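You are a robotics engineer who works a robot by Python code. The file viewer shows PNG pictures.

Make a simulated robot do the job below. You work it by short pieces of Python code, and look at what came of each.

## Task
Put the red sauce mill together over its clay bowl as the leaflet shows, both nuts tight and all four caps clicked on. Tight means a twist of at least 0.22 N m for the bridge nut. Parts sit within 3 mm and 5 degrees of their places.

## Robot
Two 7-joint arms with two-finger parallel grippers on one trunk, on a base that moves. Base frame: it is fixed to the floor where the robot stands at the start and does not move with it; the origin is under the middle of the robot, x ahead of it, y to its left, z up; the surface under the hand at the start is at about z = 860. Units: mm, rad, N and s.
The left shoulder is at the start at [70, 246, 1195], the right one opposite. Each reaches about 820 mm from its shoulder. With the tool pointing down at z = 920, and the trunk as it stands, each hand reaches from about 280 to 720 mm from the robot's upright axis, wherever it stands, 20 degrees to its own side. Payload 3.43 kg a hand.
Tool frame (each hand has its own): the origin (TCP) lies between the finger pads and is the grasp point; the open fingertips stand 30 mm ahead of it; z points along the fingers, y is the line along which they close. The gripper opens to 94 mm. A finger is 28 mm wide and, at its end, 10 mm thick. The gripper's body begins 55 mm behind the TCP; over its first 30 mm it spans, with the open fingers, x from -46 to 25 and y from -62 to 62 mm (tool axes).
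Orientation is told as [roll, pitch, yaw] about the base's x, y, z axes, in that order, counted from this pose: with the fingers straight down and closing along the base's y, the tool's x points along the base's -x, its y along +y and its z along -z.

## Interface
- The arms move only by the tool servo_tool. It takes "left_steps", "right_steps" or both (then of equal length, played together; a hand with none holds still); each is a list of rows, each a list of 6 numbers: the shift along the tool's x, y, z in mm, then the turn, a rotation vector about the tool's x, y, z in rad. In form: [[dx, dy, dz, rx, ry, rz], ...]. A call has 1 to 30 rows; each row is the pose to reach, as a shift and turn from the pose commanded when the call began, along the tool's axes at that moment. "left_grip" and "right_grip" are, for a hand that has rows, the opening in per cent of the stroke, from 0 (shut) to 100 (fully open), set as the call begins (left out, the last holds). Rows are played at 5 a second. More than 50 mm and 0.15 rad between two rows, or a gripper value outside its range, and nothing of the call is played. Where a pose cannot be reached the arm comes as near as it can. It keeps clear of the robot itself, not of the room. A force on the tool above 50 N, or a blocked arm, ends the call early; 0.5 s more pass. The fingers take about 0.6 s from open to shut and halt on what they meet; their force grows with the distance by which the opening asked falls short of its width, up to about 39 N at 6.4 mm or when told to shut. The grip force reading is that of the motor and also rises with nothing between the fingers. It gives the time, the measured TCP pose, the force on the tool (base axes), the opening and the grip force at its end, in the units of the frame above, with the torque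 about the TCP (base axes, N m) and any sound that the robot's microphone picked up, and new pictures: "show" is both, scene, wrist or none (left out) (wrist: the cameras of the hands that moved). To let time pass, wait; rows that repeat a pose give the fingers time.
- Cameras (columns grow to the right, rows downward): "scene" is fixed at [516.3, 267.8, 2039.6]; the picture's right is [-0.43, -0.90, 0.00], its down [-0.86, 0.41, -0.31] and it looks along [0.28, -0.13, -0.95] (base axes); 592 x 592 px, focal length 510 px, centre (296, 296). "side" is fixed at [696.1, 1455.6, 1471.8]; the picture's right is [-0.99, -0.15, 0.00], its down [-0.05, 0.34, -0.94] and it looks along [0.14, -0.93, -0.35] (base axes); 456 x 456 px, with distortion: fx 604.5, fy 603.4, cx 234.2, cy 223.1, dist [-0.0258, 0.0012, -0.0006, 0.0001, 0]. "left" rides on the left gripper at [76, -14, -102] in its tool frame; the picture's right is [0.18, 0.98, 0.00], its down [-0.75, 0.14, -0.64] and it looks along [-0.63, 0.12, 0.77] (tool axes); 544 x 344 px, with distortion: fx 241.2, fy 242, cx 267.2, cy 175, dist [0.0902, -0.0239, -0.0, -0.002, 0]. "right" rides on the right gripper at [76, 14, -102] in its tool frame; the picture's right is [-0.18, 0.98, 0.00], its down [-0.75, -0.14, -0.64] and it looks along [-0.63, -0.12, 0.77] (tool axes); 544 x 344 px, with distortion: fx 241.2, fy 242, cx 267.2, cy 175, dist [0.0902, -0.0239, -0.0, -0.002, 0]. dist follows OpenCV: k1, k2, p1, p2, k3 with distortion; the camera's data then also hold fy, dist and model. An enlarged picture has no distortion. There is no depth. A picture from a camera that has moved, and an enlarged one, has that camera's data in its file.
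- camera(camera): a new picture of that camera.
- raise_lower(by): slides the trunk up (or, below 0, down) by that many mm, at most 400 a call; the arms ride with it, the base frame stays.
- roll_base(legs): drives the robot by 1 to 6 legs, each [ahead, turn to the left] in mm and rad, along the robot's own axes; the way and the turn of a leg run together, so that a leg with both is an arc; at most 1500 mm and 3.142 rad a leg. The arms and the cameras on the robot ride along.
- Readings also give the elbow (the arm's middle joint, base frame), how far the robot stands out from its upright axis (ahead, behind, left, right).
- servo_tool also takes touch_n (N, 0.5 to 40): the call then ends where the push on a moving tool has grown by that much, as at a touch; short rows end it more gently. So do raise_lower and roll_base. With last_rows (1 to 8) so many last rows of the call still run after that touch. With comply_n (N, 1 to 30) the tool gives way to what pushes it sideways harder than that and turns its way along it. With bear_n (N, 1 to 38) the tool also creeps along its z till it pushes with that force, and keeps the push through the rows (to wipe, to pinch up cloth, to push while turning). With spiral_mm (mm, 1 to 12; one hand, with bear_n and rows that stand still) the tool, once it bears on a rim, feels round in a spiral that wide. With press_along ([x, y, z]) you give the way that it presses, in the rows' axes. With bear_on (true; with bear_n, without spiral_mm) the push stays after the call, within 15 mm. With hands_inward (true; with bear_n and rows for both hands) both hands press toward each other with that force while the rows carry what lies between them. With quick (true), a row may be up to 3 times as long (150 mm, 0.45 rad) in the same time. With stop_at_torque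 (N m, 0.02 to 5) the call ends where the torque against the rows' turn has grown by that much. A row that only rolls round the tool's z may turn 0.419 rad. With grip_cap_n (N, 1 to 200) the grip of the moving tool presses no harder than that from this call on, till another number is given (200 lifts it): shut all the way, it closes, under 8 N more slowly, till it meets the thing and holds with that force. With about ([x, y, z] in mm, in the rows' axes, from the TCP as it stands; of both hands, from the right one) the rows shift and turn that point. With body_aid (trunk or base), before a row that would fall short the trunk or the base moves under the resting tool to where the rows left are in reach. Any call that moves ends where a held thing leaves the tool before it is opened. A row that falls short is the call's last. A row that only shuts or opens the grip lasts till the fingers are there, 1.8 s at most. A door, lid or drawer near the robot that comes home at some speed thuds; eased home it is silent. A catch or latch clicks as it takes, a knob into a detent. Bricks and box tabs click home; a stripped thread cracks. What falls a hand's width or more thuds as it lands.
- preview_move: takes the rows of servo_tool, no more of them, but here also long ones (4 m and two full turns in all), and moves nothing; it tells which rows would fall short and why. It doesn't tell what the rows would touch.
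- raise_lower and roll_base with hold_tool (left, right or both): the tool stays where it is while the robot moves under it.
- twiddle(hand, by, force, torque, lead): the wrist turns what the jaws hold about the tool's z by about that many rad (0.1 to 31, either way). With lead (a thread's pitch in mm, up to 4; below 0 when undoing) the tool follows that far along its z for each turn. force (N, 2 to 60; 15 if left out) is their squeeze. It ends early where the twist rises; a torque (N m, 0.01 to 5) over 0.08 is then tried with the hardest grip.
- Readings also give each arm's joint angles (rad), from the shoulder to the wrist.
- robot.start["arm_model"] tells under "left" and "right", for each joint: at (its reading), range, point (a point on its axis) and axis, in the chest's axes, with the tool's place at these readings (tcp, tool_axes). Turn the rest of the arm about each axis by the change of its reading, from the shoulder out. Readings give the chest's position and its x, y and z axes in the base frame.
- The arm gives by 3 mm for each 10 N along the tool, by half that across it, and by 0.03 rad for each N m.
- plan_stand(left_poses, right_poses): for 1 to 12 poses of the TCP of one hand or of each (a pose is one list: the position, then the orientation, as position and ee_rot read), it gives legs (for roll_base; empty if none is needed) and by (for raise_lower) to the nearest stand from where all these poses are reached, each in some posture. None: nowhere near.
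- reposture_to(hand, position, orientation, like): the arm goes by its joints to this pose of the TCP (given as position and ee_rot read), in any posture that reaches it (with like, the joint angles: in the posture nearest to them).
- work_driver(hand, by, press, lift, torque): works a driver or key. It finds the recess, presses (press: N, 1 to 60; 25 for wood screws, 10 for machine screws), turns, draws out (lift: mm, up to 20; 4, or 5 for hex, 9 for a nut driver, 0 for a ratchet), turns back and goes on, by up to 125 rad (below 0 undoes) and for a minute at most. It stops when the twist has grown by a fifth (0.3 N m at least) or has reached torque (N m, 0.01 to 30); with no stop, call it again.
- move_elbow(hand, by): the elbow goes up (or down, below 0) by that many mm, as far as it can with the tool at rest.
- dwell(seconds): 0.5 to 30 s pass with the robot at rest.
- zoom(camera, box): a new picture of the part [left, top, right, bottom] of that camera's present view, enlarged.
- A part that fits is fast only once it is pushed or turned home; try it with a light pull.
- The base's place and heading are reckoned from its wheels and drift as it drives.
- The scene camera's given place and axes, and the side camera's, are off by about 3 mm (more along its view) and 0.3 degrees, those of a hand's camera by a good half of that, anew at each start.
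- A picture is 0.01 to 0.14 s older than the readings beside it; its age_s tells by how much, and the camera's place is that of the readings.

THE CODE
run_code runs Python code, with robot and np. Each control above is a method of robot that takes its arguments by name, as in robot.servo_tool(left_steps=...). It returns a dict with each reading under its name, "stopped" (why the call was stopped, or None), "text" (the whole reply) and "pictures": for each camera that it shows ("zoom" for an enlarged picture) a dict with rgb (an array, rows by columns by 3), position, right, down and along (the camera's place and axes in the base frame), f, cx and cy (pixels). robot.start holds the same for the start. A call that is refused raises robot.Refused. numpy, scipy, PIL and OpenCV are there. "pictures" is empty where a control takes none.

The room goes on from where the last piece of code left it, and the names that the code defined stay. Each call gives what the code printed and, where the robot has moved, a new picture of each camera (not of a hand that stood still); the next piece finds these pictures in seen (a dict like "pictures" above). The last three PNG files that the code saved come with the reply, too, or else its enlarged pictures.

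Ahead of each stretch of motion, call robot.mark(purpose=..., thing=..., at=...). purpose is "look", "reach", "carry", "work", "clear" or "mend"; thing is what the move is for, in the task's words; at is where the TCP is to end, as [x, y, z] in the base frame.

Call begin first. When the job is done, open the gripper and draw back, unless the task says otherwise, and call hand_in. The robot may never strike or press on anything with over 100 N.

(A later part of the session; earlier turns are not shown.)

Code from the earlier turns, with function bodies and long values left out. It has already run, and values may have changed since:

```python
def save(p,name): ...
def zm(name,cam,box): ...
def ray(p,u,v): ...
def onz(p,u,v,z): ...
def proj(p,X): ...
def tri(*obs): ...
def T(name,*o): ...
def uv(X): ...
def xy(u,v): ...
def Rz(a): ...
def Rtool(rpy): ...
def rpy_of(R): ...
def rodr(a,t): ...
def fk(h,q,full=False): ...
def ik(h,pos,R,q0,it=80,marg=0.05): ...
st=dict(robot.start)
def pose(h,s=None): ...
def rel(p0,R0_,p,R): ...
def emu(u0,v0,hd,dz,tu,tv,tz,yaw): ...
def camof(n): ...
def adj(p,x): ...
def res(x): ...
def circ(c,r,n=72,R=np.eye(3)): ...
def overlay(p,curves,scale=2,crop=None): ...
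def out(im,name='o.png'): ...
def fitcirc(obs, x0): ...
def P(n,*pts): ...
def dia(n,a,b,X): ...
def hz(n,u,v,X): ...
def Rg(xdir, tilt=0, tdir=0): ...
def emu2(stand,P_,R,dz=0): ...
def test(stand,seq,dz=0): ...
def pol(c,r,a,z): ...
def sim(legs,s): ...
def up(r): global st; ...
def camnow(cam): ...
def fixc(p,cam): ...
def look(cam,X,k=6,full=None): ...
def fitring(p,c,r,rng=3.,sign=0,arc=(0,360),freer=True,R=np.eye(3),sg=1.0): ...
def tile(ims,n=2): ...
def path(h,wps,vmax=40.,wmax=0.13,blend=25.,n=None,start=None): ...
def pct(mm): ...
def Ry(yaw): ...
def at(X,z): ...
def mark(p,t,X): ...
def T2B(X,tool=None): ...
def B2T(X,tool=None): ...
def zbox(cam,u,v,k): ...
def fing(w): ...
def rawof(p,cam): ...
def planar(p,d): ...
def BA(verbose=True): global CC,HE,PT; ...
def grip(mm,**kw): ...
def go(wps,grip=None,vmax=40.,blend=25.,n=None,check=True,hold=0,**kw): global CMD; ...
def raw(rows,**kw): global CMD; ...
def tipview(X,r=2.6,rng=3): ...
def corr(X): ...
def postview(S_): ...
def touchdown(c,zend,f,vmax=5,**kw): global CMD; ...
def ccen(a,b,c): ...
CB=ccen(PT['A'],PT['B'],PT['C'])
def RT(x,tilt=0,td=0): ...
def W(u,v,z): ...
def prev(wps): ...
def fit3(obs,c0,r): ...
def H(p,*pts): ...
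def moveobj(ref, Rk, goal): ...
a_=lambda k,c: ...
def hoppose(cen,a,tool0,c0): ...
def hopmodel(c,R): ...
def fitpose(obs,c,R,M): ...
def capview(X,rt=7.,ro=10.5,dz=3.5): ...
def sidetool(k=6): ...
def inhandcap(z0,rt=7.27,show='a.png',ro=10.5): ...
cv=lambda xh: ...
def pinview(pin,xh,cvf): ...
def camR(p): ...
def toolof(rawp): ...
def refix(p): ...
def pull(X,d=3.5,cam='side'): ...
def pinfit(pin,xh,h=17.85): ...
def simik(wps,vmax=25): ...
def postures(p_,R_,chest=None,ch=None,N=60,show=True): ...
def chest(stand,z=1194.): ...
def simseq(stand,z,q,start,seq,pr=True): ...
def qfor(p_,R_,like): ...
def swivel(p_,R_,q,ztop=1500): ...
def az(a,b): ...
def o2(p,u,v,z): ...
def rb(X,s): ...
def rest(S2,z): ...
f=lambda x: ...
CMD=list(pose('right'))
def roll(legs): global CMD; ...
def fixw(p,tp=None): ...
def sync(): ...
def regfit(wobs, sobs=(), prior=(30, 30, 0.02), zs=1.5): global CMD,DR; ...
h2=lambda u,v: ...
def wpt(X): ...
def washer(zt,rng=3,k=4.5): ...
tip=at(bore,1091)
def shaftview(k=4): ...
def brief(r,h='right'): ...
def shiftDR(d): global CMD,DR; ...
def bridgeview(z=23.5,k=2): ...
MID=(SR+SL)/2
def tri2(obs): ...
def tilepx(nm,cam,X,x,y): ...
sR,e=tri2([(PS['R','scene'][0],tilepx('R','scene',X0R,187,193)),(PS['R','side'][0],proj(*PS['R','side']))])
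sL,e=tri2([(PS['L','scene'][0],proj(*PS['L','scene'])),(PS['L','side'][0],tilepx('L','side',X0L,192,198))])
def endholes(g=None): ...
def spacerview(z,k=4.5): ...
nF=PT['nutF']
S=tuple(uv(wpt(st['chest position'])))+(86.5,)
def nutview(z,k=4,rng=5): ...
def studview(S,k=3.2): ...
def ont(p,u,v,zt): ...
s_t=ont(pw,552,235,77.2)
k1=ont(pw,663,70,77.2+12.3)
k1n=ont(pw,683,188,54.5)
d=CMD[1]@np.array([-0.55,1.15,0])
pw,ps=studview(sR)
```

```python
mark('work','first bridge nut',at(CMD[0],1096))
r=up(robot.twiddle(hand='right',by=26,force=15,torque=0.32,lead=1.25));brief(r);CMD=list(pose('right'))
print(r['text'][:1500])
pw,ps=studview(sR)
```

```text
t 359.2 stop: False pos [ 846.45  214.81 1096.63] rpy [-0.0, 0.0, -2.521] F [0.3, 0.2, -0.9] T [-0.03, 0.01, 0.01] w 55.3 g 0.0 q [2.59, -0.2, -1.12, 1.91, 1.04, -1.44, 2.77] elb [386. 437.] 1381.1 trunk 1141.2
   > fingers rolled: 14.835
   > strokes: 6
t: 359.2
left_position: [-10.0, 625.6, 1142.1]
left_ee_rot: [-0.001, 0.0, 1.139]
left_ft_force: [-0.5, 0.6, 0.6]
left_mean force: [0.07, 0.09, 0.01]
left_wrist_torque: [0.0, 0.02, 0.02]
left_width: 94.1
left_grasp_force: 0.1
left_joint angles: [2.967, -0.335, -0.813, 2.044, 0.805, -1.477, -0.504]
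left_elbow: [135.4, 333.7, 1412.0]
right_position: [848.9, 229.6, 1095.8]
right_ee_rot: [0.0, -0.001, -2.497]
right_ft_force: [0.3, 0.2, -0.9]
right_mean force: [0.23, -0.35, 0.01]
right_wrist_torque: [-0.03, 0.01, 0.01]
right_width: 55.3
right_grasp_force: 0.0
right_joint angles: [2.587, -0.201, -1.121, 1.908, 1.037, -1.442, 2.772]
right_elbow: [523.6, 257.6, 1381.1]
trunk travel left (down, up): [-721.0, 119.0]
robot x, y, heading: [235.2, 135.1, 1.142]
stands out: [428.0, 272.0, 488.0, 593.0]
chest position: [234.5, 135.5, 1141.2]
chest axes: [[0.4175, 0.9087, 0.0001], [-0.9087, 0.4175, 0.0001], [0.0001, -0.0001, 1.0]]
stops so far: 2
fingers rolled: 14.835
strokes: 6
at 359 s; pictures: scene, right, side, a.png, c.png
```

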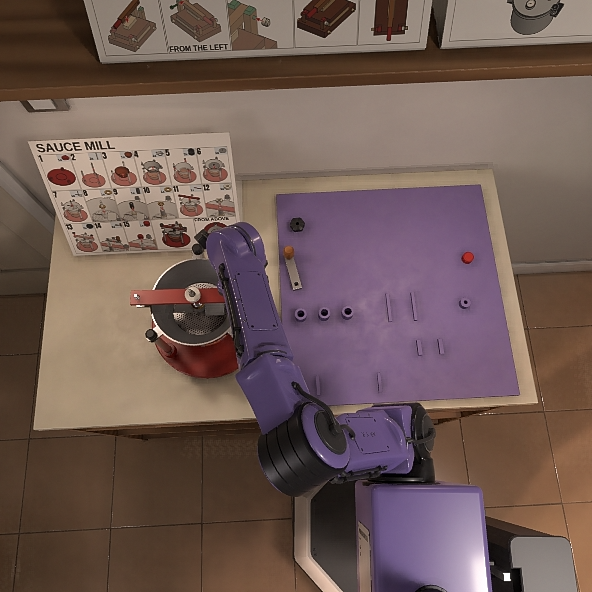

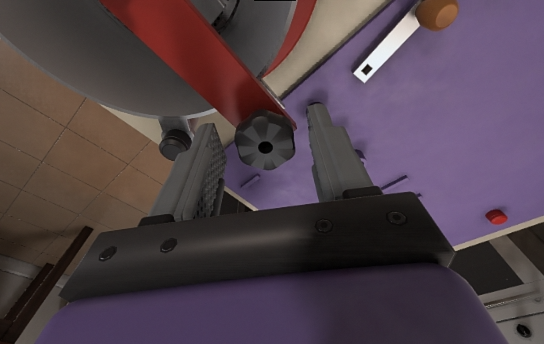

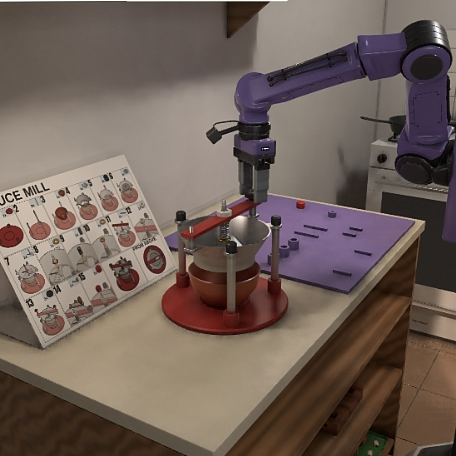

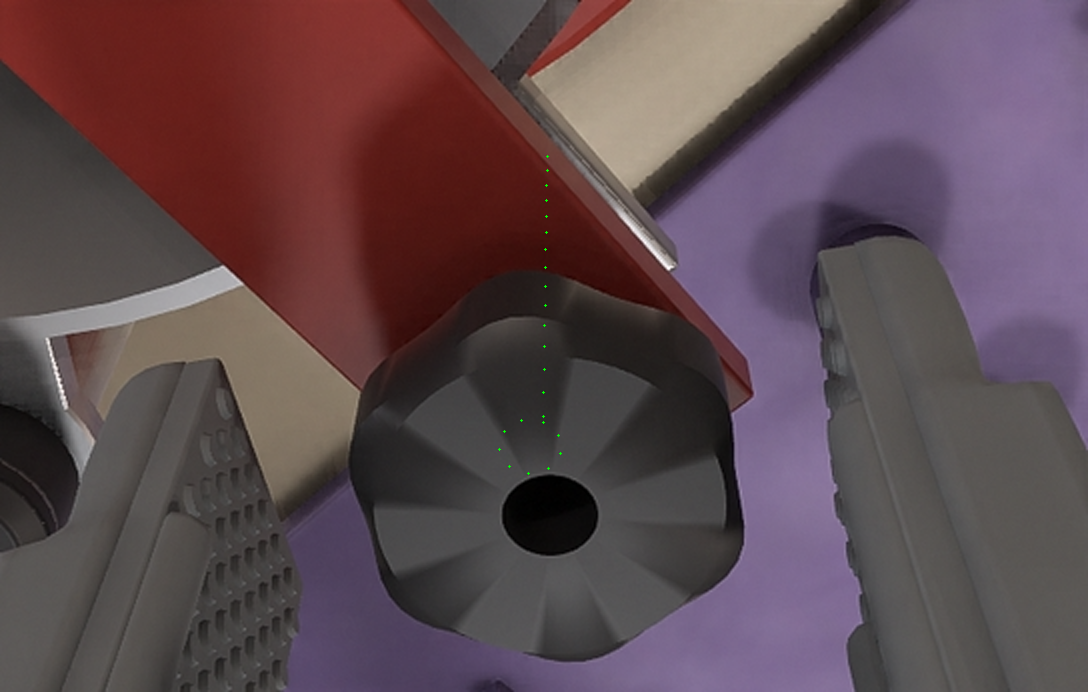

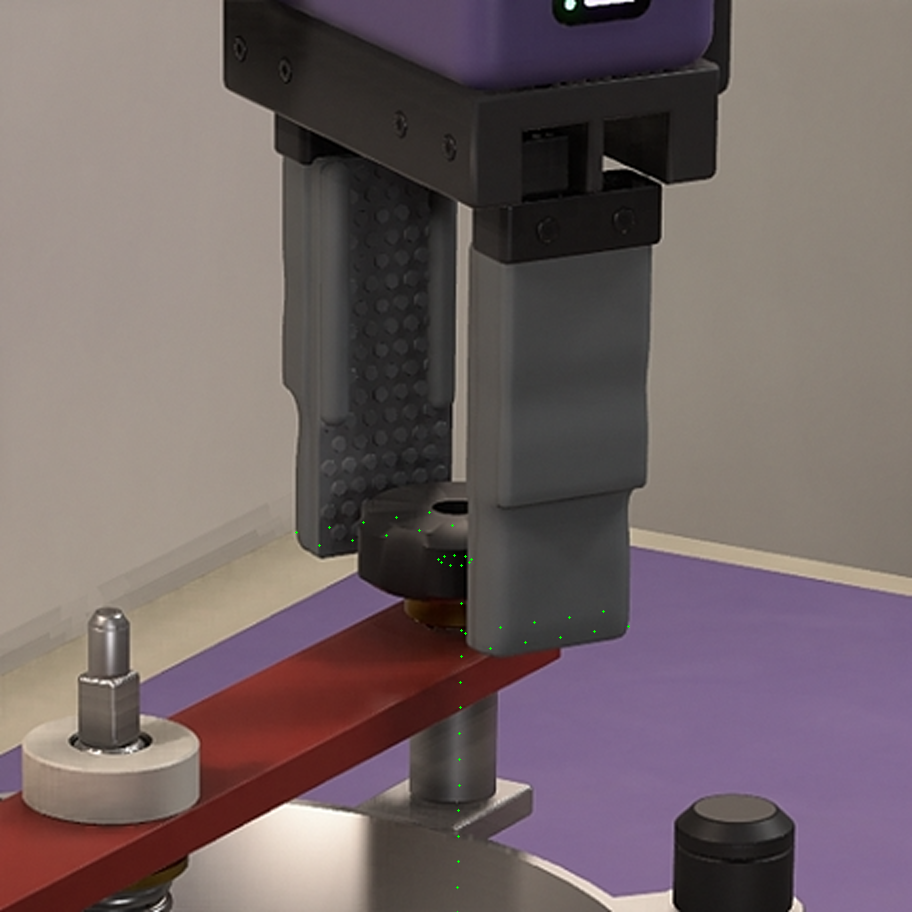

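```python
r=up(robot.twiddle(hand='right',by=12,force=15,torque=0.32,lead=1.25));brief(r);CMD=list(pose('right'))
print(r['stopped'],[ (k,r[k]) for k in r if k not in st or k in('fingers rolled','strokes','heard')])
pw,ps=studview(sR)
```

```text
t 406.4 stop: True pos [ 846.9   214.39 1094.87] rpy [-0.012, 0.002, -1.4] F [0.2, 0.7, 0.3] T [-0.01, -0.11, -0.19] w 35.3 g 15.1 q [2.65, -0.16, -1.07, 1.9, 0.95, -1.41, 1.69] elb [400. 424.] 1388.9 trunk 1141.2
   > heard: pop, pop
   > fingers rolled: 11.449
   > strokes: 5
   > stopped: it has come off its thread and is still held
it has come off its thread and is still held [('heard', 'pop, pop'), ('fingers rolled', 11.449), ('strokes', 5)]
at 406 s; pictures: scene, right, side, a.png, c.png
```

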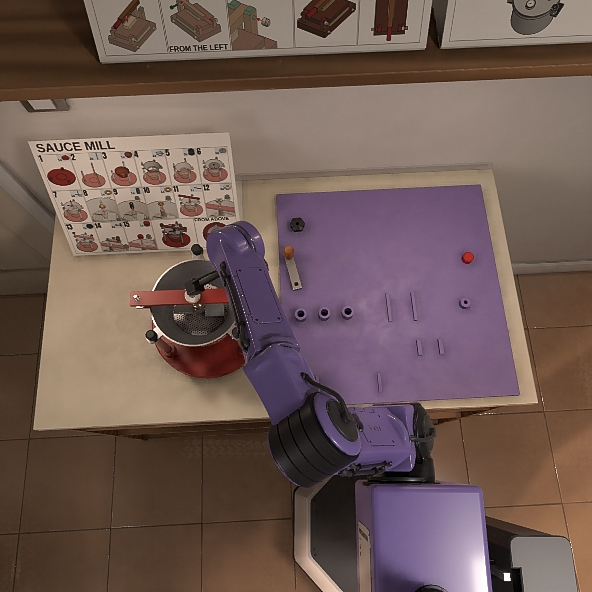

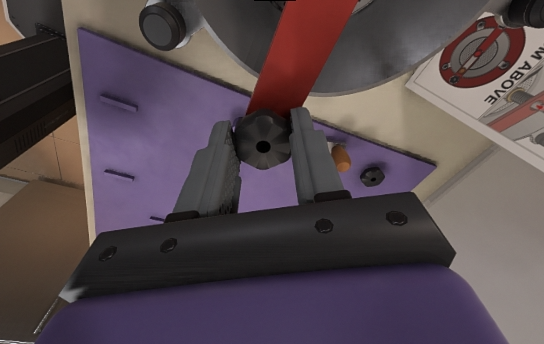

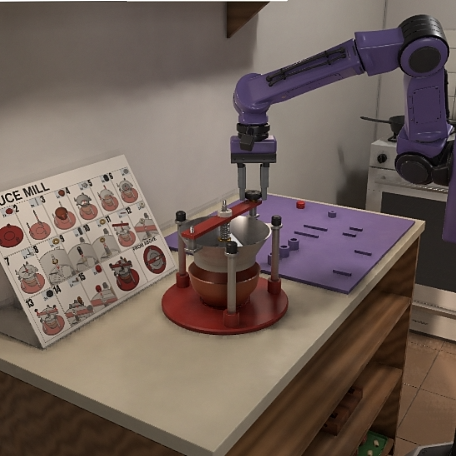

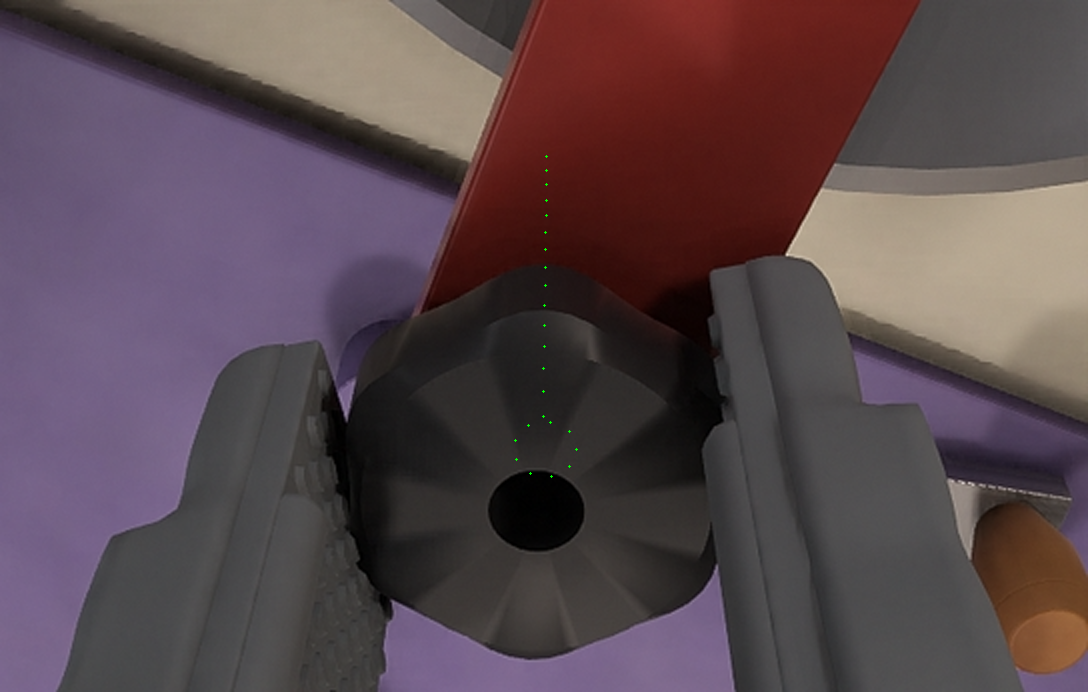

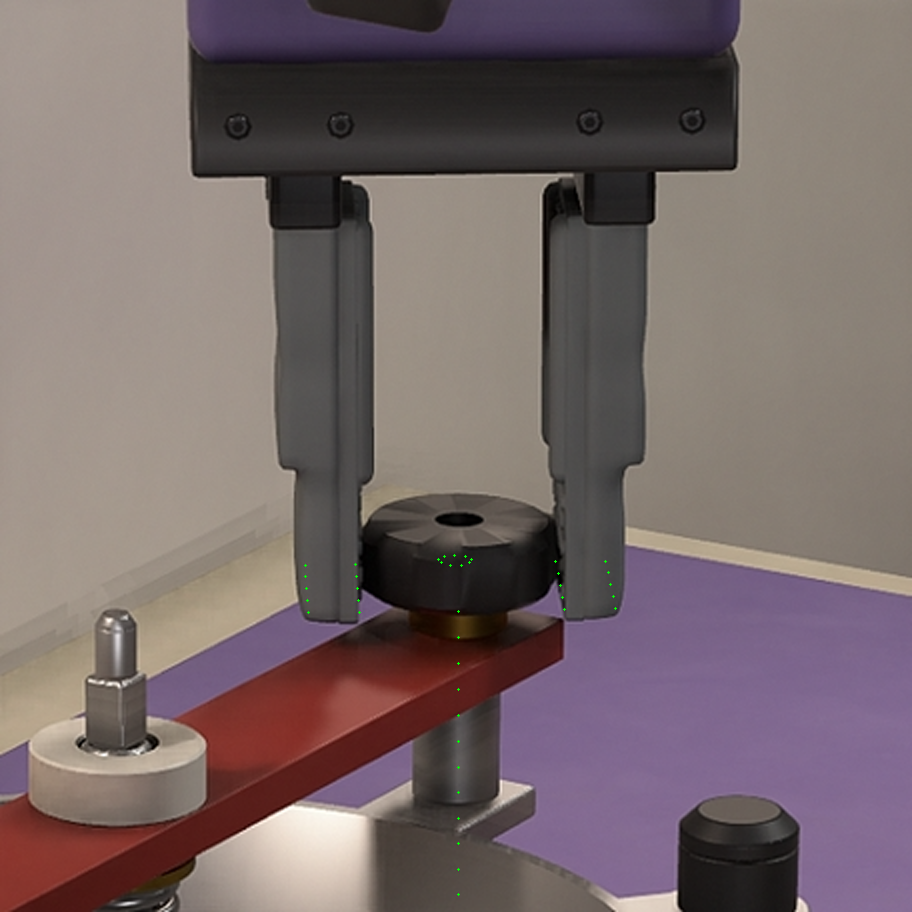

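```python
print(r['text'])
ps=look('side',at(CB,970),2.6);out(overlay(ps,[],2),'a.png')
pc=look('scene',at(CB,1000),3.8);out(overlay(pc,[],2),'b.png')
ps2=look('side',at(CB,1040),3.8);out(overlay(ps2,[],2),'c.png')
```

```text
t: 406.4
left_position: [-9.8, 625.5, 1142.2]
left_ee_rot: [-0.001, 0.0, 1.139]
left_ft_force: [-0.3, 0.6, -0.7]
left_wrist_torque: [0.01, 0.0, 0.01]
left_width: 94.1
left_grasp_force: 0.1
left_joint angles: [2.967, -0.335, -0.813, 2.044, 0.805, -1.477, -0.504]
left_elbow: [135.4, 333.7, 1412.0]
right_position: [848.0, 228.6, 1095.2]
right_ee_rot: [-0.011, 0.002, -1.379]
right_ft_force: [0.2, 0.7, 0.3]
right_wrist_torque: [-0.01, -0.11, -0.19]
right_width: 35.3
right_grasp_force: 15.1
right_joint angles: [2.646, -0.161, -1.07, 1.904, 0.951, -1.407, 1.691]
right_elbow: [531.4, 240.1, 1388.9]
trunk travel left (down, up): [-721.0, 119.0]
robot x, y, heading: [235.2, 135.2, 1.142]
stands out: [439.0, 272.0, 488.0, 581.0]
chest position: [234.7, 135.4, 1141.2]
chest axes: [[0.4176, 0.9087, 0.0001], [-0.9087, 0.4176, 0.0003], [0.0002, -0.0002, 1.0]]
heard: pop, pop
stops so far: 2
fingers rolled: 11.449
strokes: 5
stopped: it has come off its thread and is still held
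at 406 s; pictures: a.png, b.png, c.png
```

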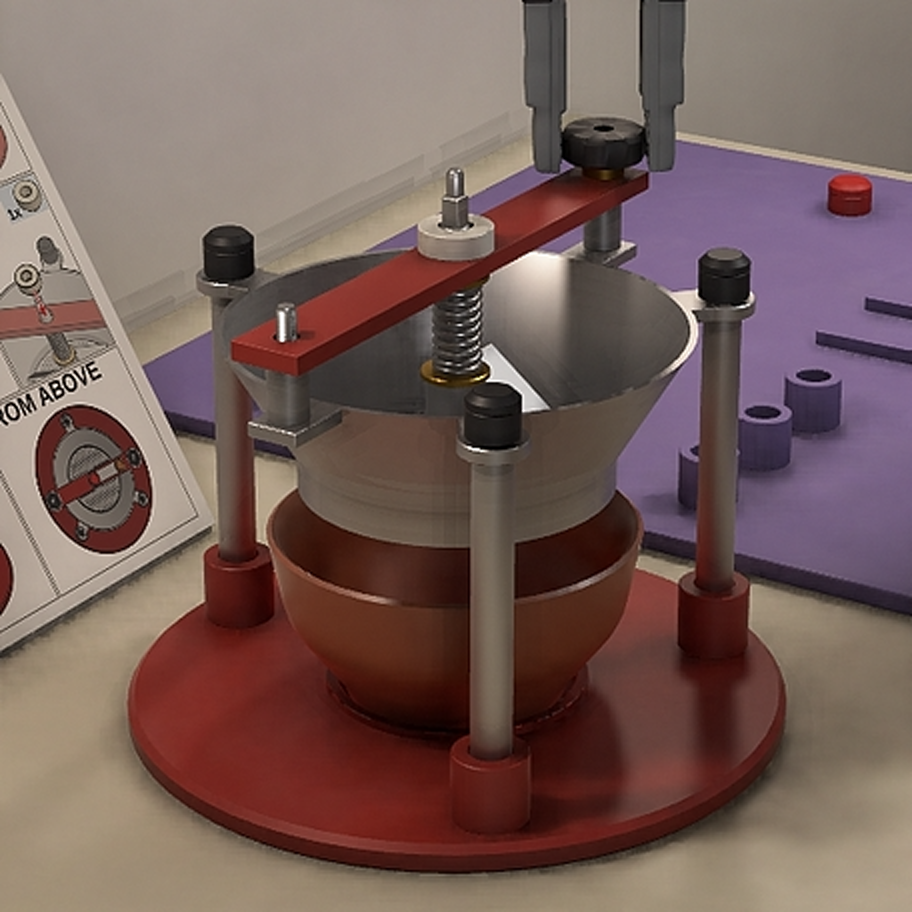

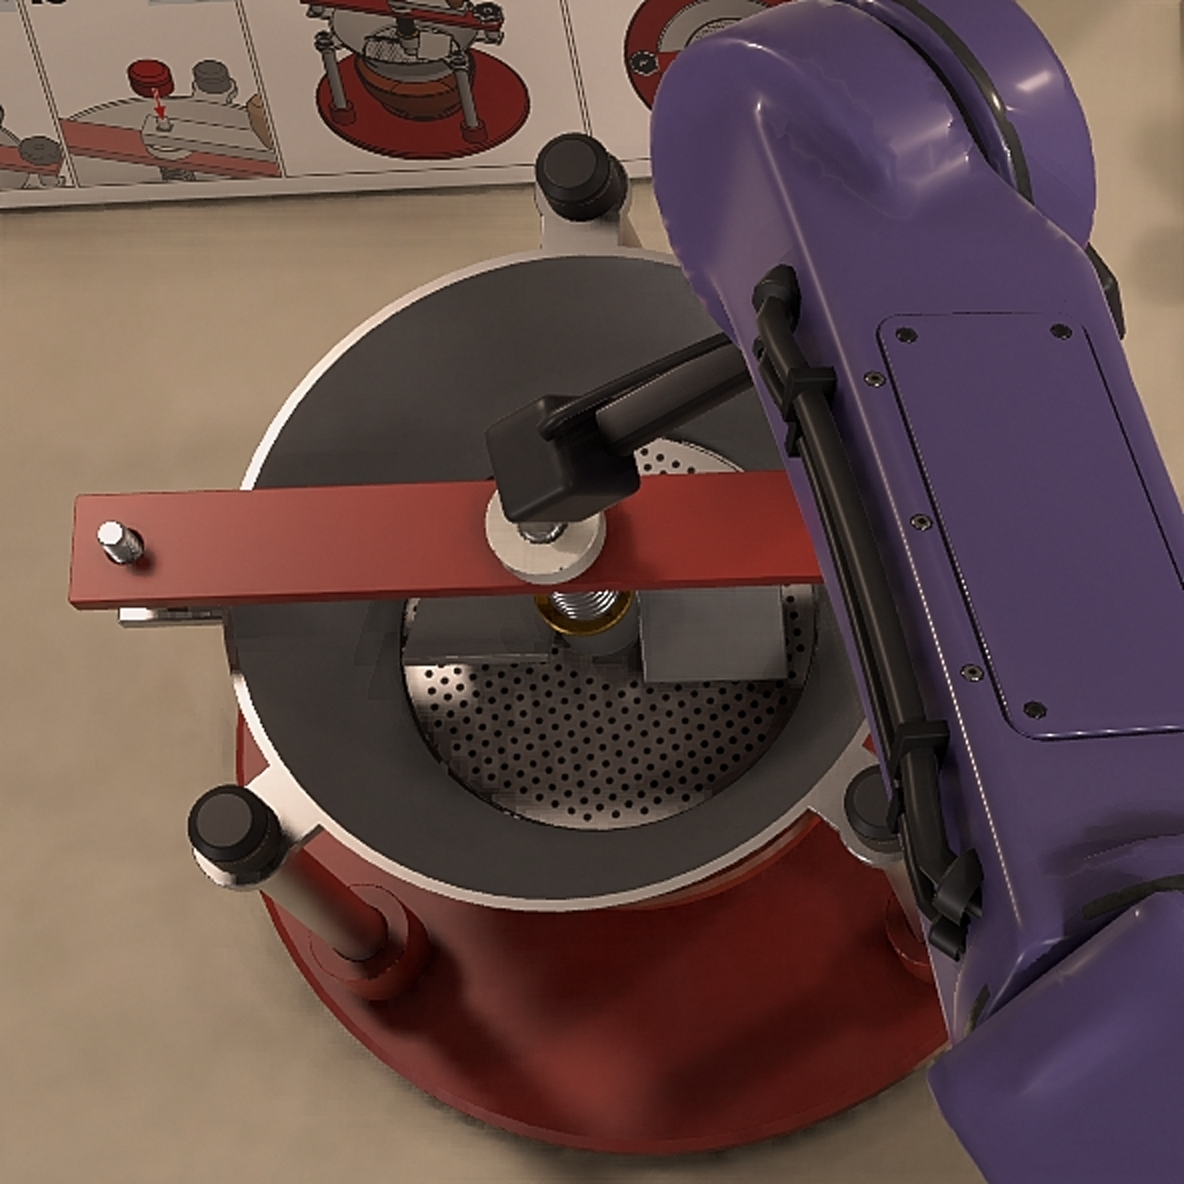

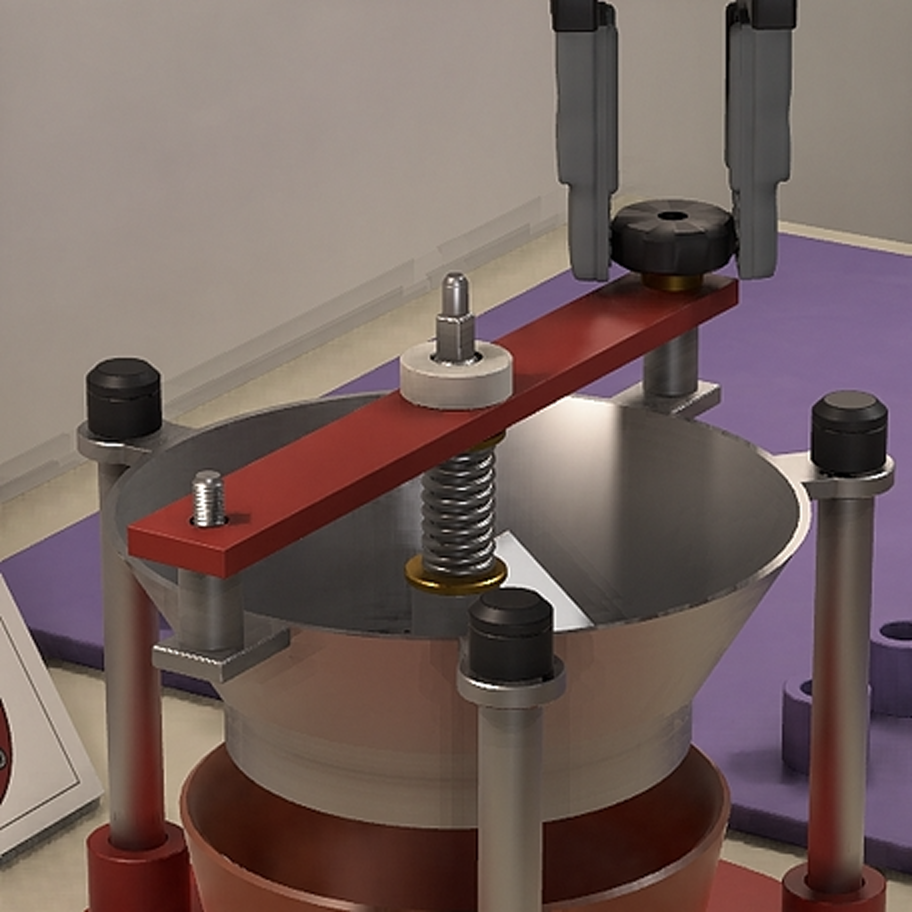

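```python
ps=look('side',at(MID,1060),3);out(overlay(ps,[],2),'a.png')
ps=look('side',at(tip,1065),5);out(overlay(ps,[],2),'b.png')
CAPS={'far':W(807,632,1044),'nearL':W(651,725,1044),'nearR':W(648,545,1044)}
ims=[]
for k,X in CAPS.items():
    p=look('side',X-[0,0,12],6);w=proj(p,X-[0,0,12]).astype(int);im=overlay(p,[],5);ims.append(im[max(0,w[1]*5-300):w[1]*5+300,max(0,w[0]*5-250):w[0]*5+250])
out(tile(ims,3),'c.png')
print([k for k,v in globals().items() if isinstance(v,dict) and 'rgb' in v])
```

```text
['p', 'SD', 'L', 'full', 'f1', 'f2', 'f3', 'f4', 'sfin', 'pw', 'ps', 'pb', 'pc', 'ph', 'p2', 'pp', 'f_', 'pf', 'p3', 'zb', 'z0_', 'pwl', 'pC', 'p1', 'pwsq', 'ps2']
at 406 s; pictures: a.png, b.png, c.png
```

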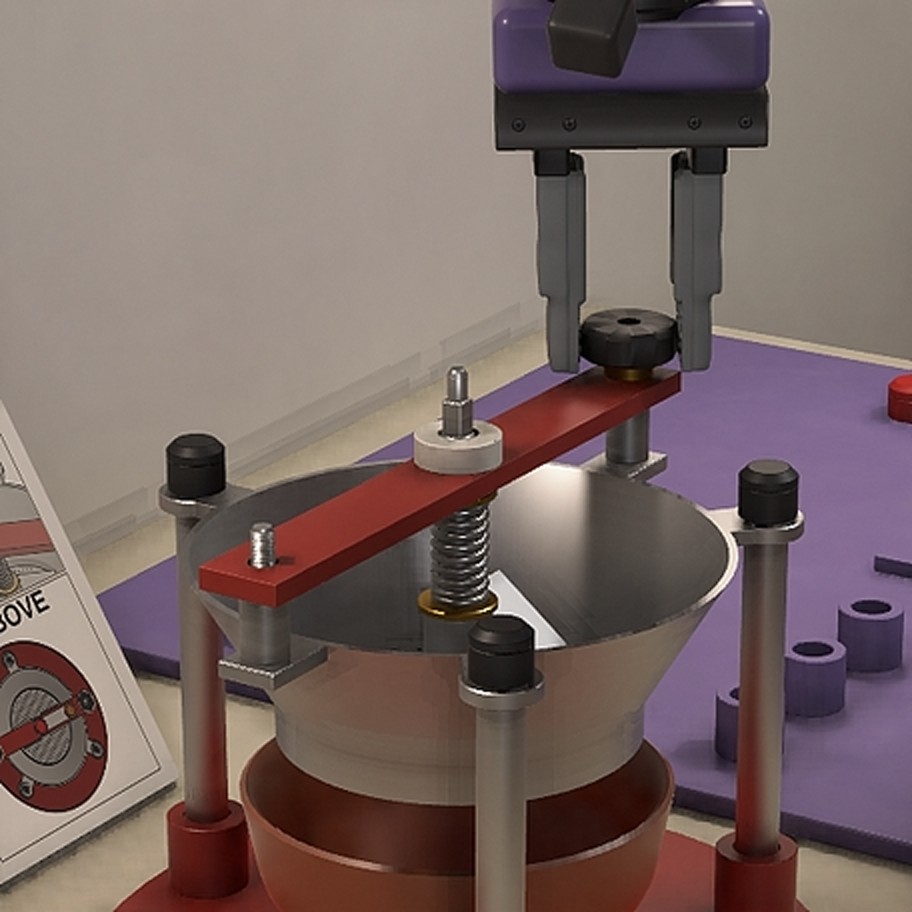

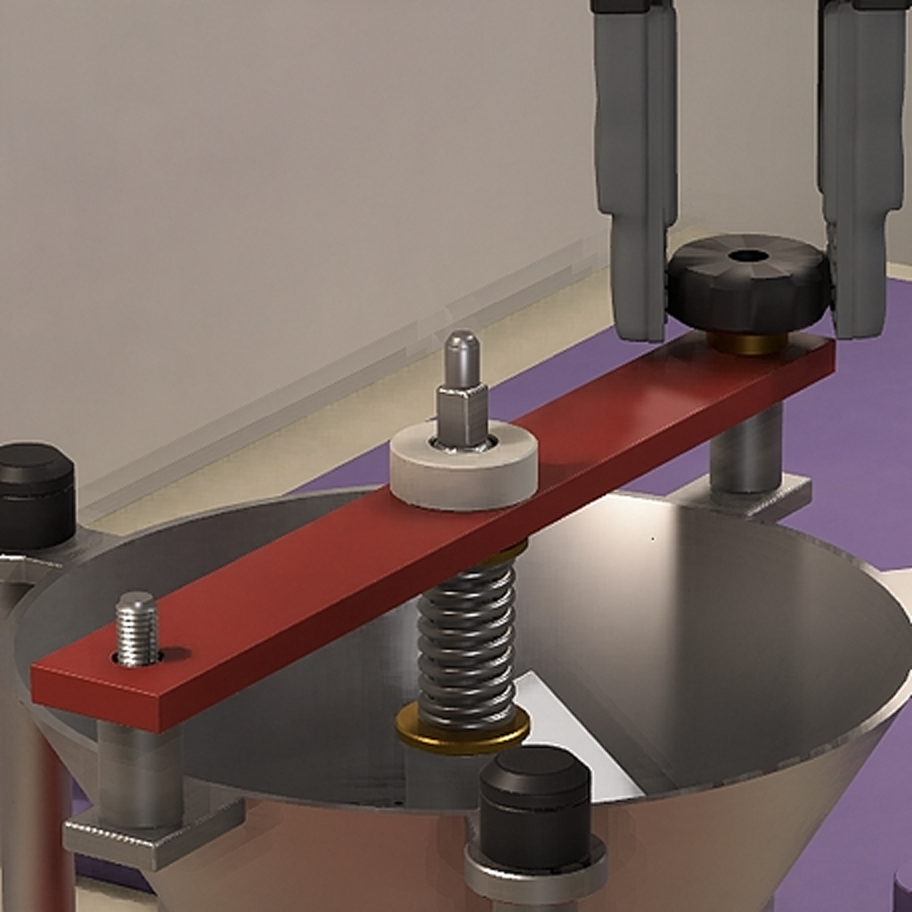

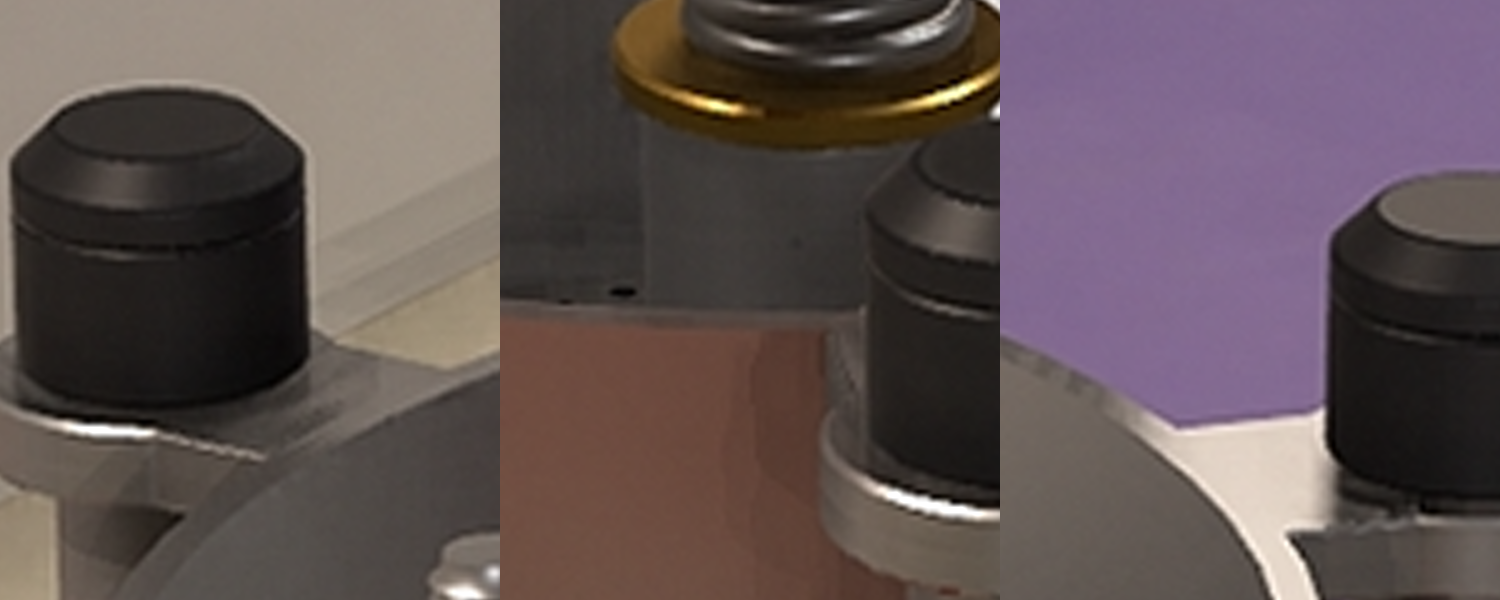

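```python
mark('work','first bridge nut',CMD[0])
r=raw([[0,0,0,0,0,a] for a in(0.01,0.02,0.03,0.03,0.03)],stop_at_torque=0.35)
print({k:r[k] for k in r if 'right' in k and('mean' in k or 'torque' in k)})
ps=look('side',at(tip,1065),5);out(overlay(ps,[],2),'b.png')
```

```text
t 407.9 stop: False pos [ 847.07  215.2  1094.53] rpy [-0.012, 0.004, -1.419] F [-1.2, -0.5, 0.5] T [-0.02, 0.03, 0.18] w 35.3 g 22.3 q [2.64, -0.16, -1.07, 1.9, 0.96, -1.41, 1.71] elb [401. 424.] 1389.2 trunk 1141.2
{'right_mean force': [-0.75, -0.01, 0.01], 'right_wrist_torque': [-0.02, 0.03, 0.18]}
at 408 s; pictures: scene, side, b.png
```

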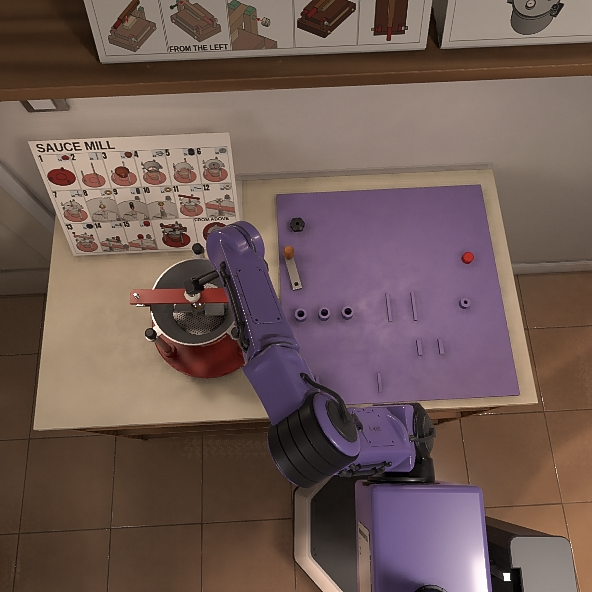

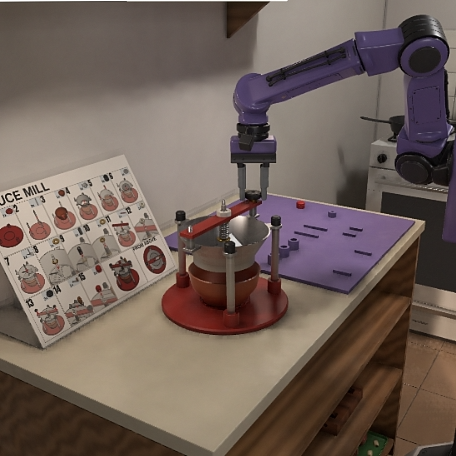

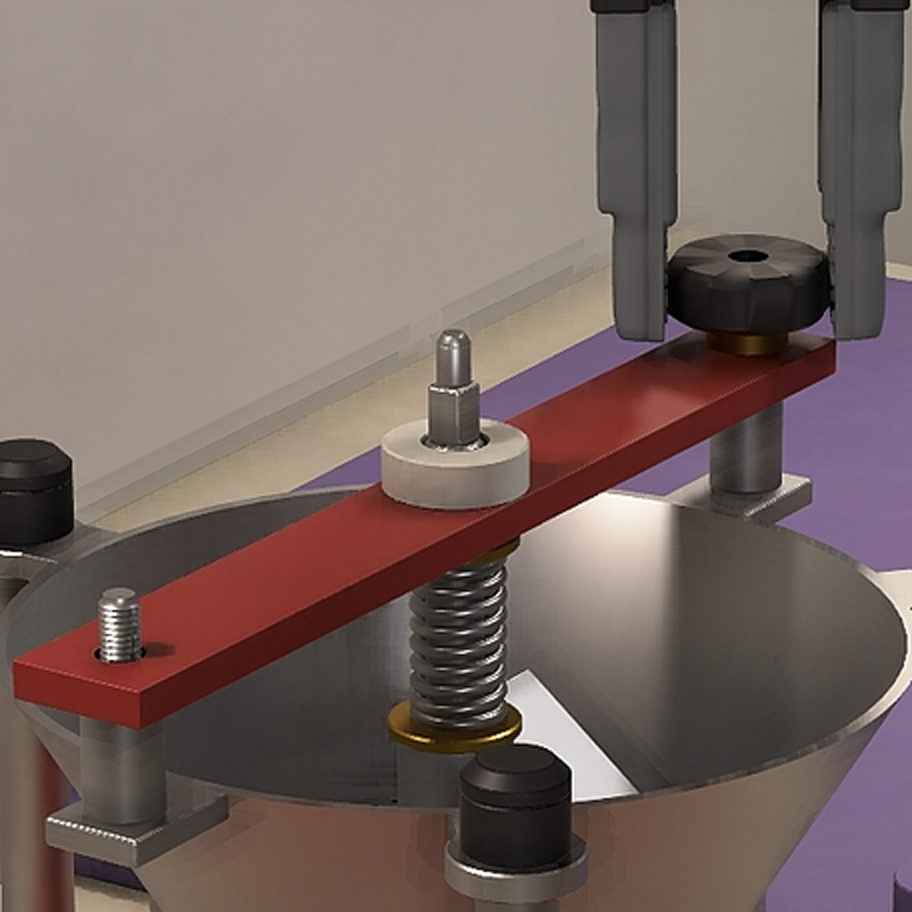

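```python
r=raw([[0,0,0,0,0,a] for a in(0.006,0.012,0.018,0.018,0.018)],stop_at_torque=0.14)
print({k:r[k] for k in r if 'right' in k and('mean' in k or 'torque' in k)})
ps=look('side',at(tip,1065),5);out(overlay(ps,[],2),'b.png')
ps=look('side',at(CB,970),2.6);out(overlay(ps,[],2),'a.png')
```

```text
t 409.4 stop: True pos [ 846.15  216.36 1093.99] rpy [-0.011, 0.003, -1.432] F [-0.1, 0.4, 0.7] T [0.01, 0.08, 0.1] w 35.3 g 22.4 q [2.64, -0.16, -1.07, 1.9, 0.96, -1.41, 1.72] elb [401. 424.] 1389.2 trunk 1141.3
   > stopped in row 5 (right hand): the torque grew by the amount asked; the commanded pose is now the measured one
{'right_mean force': [-0.71, 1.14, -0.3], 'right_wrist_torque': [0.01, 0.08, 0.1]}
at 409 s; pictures: scene, side, b.png, a.png
```

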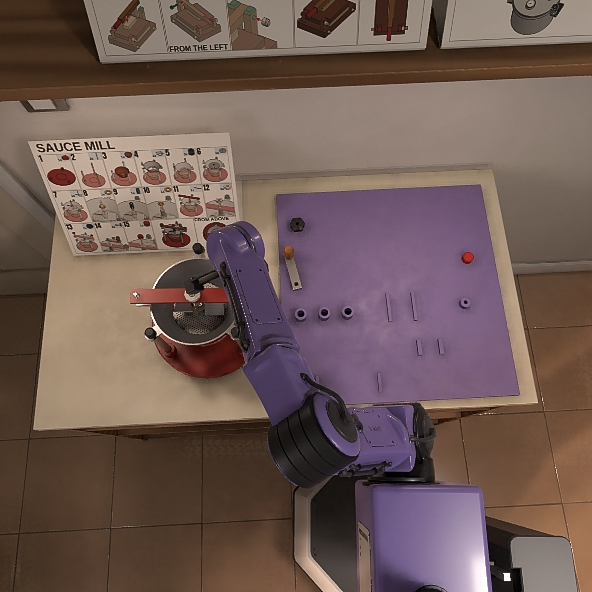

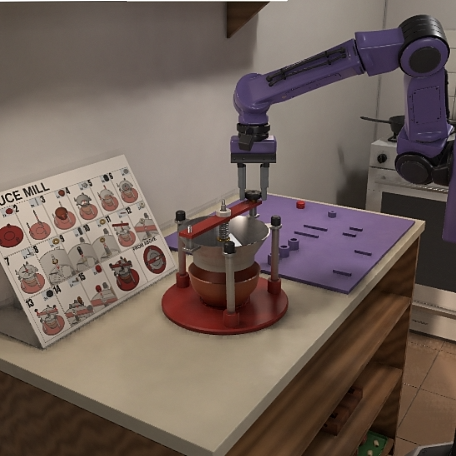

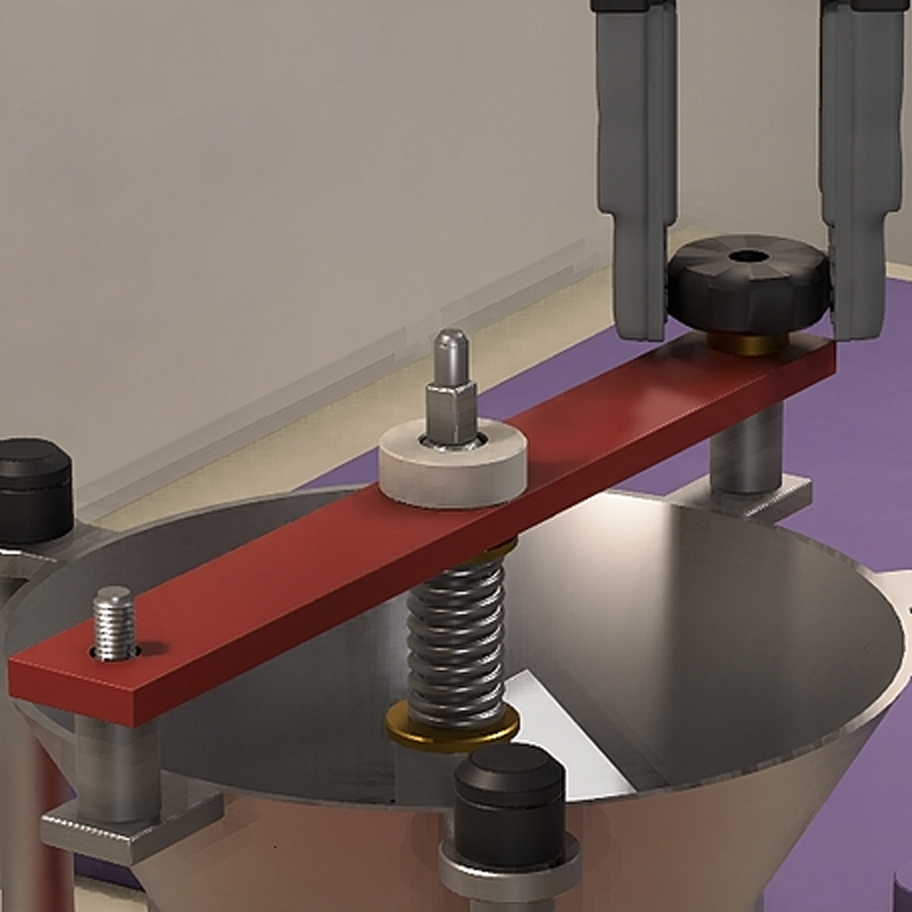

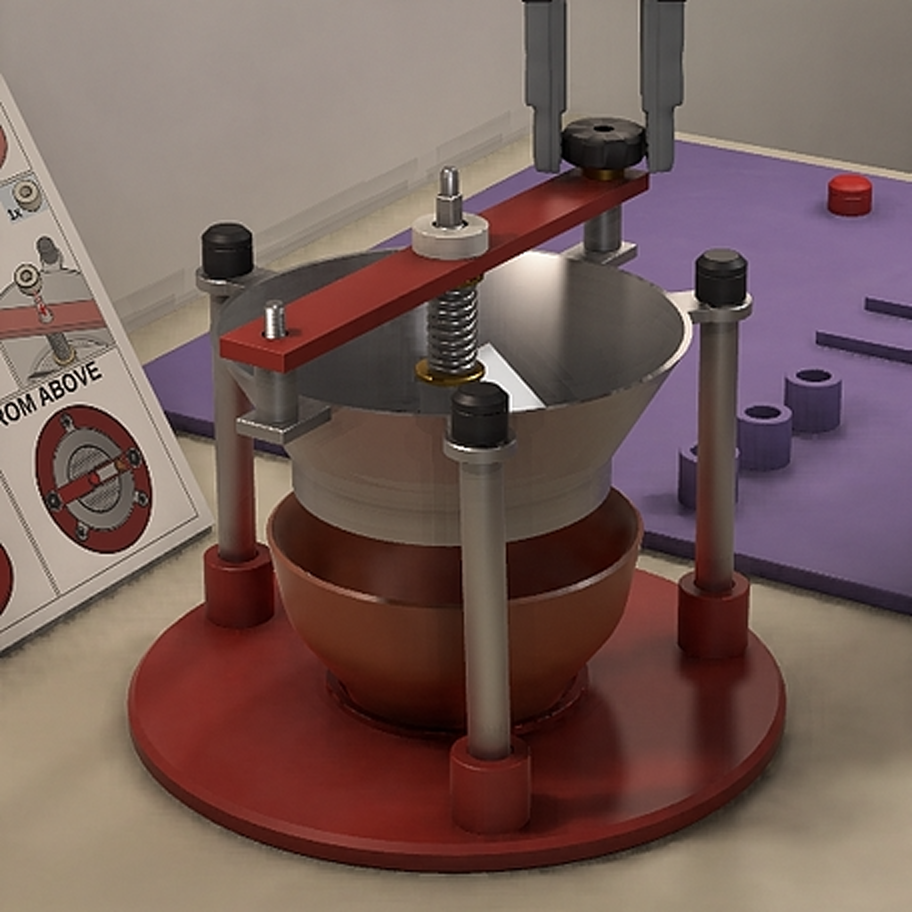

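```python
mark('clear','first bridge nut',at(CMD[0],1135))
grip(54)
go([(at(CMD[0],1135),RT(128))],vmax=30)
ps=look('side',at(sR,1065),6);out(overlay(ps,[],2),'b.png');PSR=ps
seq=[('a',W(830,450,1100),RT(200)),('hover',at(nF,938),RT(272)),('nut',at(nF,905),RT(272)),('up',at(nF,960),RT(275)),('c',W(850,480,1130),RT(320)),('d',W(770,640,1165),RT(365)),('stud',at(sL,1148),RT(394)),('stud',at(sL,1100),RT(394)),('t',at(sL,1100),RT(300)),('t',at(sL,1100),RT(200)),('t',at(sL,1095),RT(90))]
cp2,ch2=chest(S,1141);q=np.array(st['right_joint angles']);p_,R_=fk('right',q)
_=simseq(S,1141,q,(ch2@p_+cp2,ch2@R_),seq)
```

```text
t 410.3 stop: False pos [ 846.23  216.46 1093.79] rpy [-0.011, 0.003, -1.432] F [-0.3, -0.5, 0.6] T [0.06, 0.02, 0.0] w 54.3 g 0.0 q [2.64, -0.16, -1.07, 1.9, 0.96, -1.41, 1.72] elb [401. 424.] 1389.2 trunk 1141.2
   > heard: snap, snap
t 411.6 stop: False pos [ 847.5   215.1  1134.93] rpy [-0.004, -0.002, -1.302] F [0.3, -0.2, -0.2] T [0.0, 0.01, 0.0] w 54.3 g 0.0 q [2.71, -0.18, -1.08, 1.84, 0.92, -1.51, 1.68] elb [395. 412.] 1400.2 trunk 1141.2
   err [ 1.35 -1.26 -0.07] [-0.0027, 0.0031, -0.0039]
a        [ 2.89  0.31 -1.1   1.59  0.49 -1.37  0.38] err 0.2 elb [531. 340.] 1396
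hover    [ 2.95  0.94 -1.02  1.24  0.02 -1.17 -0.86] err 0.1 elb [663. 296.] 1286
nut      [ 2.91  1.   -1.    1.23 -0.01 -1.1  -0.87] err 0.2 elb [671. 299.] 1269
up       [ 2.95  0.89 -1.04  1.24  0.07 -1.21 -0.92] err 0.2 elb [656. 298.] 1297
c        [ 2.95  0.44 -0.97  1.39  0.37 -1.53 -1.49] err 0.2 elb [560. 323.] 1385
d        [ 2.74  0.44 -0.5   1.13  0.37 -1.74 -1.8 ] err 0.1 elb [556. 382.] 1367
stud     [ 2.43  0.42 -0.2   0.82  0.42 -1.86 -2.06] err 0.2 elb [546. 452.] 1321
stud     [ 2.43  0.42 -0.22  0.95  0.34 -1.67 -2.14] err 0.2 elb [548. 452.] 1320
t        [ 2.37  0.26 -0.5   0.95  0.68 -1.67 -0.65] err 0.1 elb [514. 473.] 1320
t        [ 2.29  0.15 -0.72  0.95  0.97 -1.72  1.01] err 0.1 elb [490. 491.] 1310
t        [ 2.21  0.08 -0.89  0.96  1.19 -1.76  2.87] err 0.1 elb [474. 505.] 1297
at 412 s; pictures: scene, right, side, b.png
```

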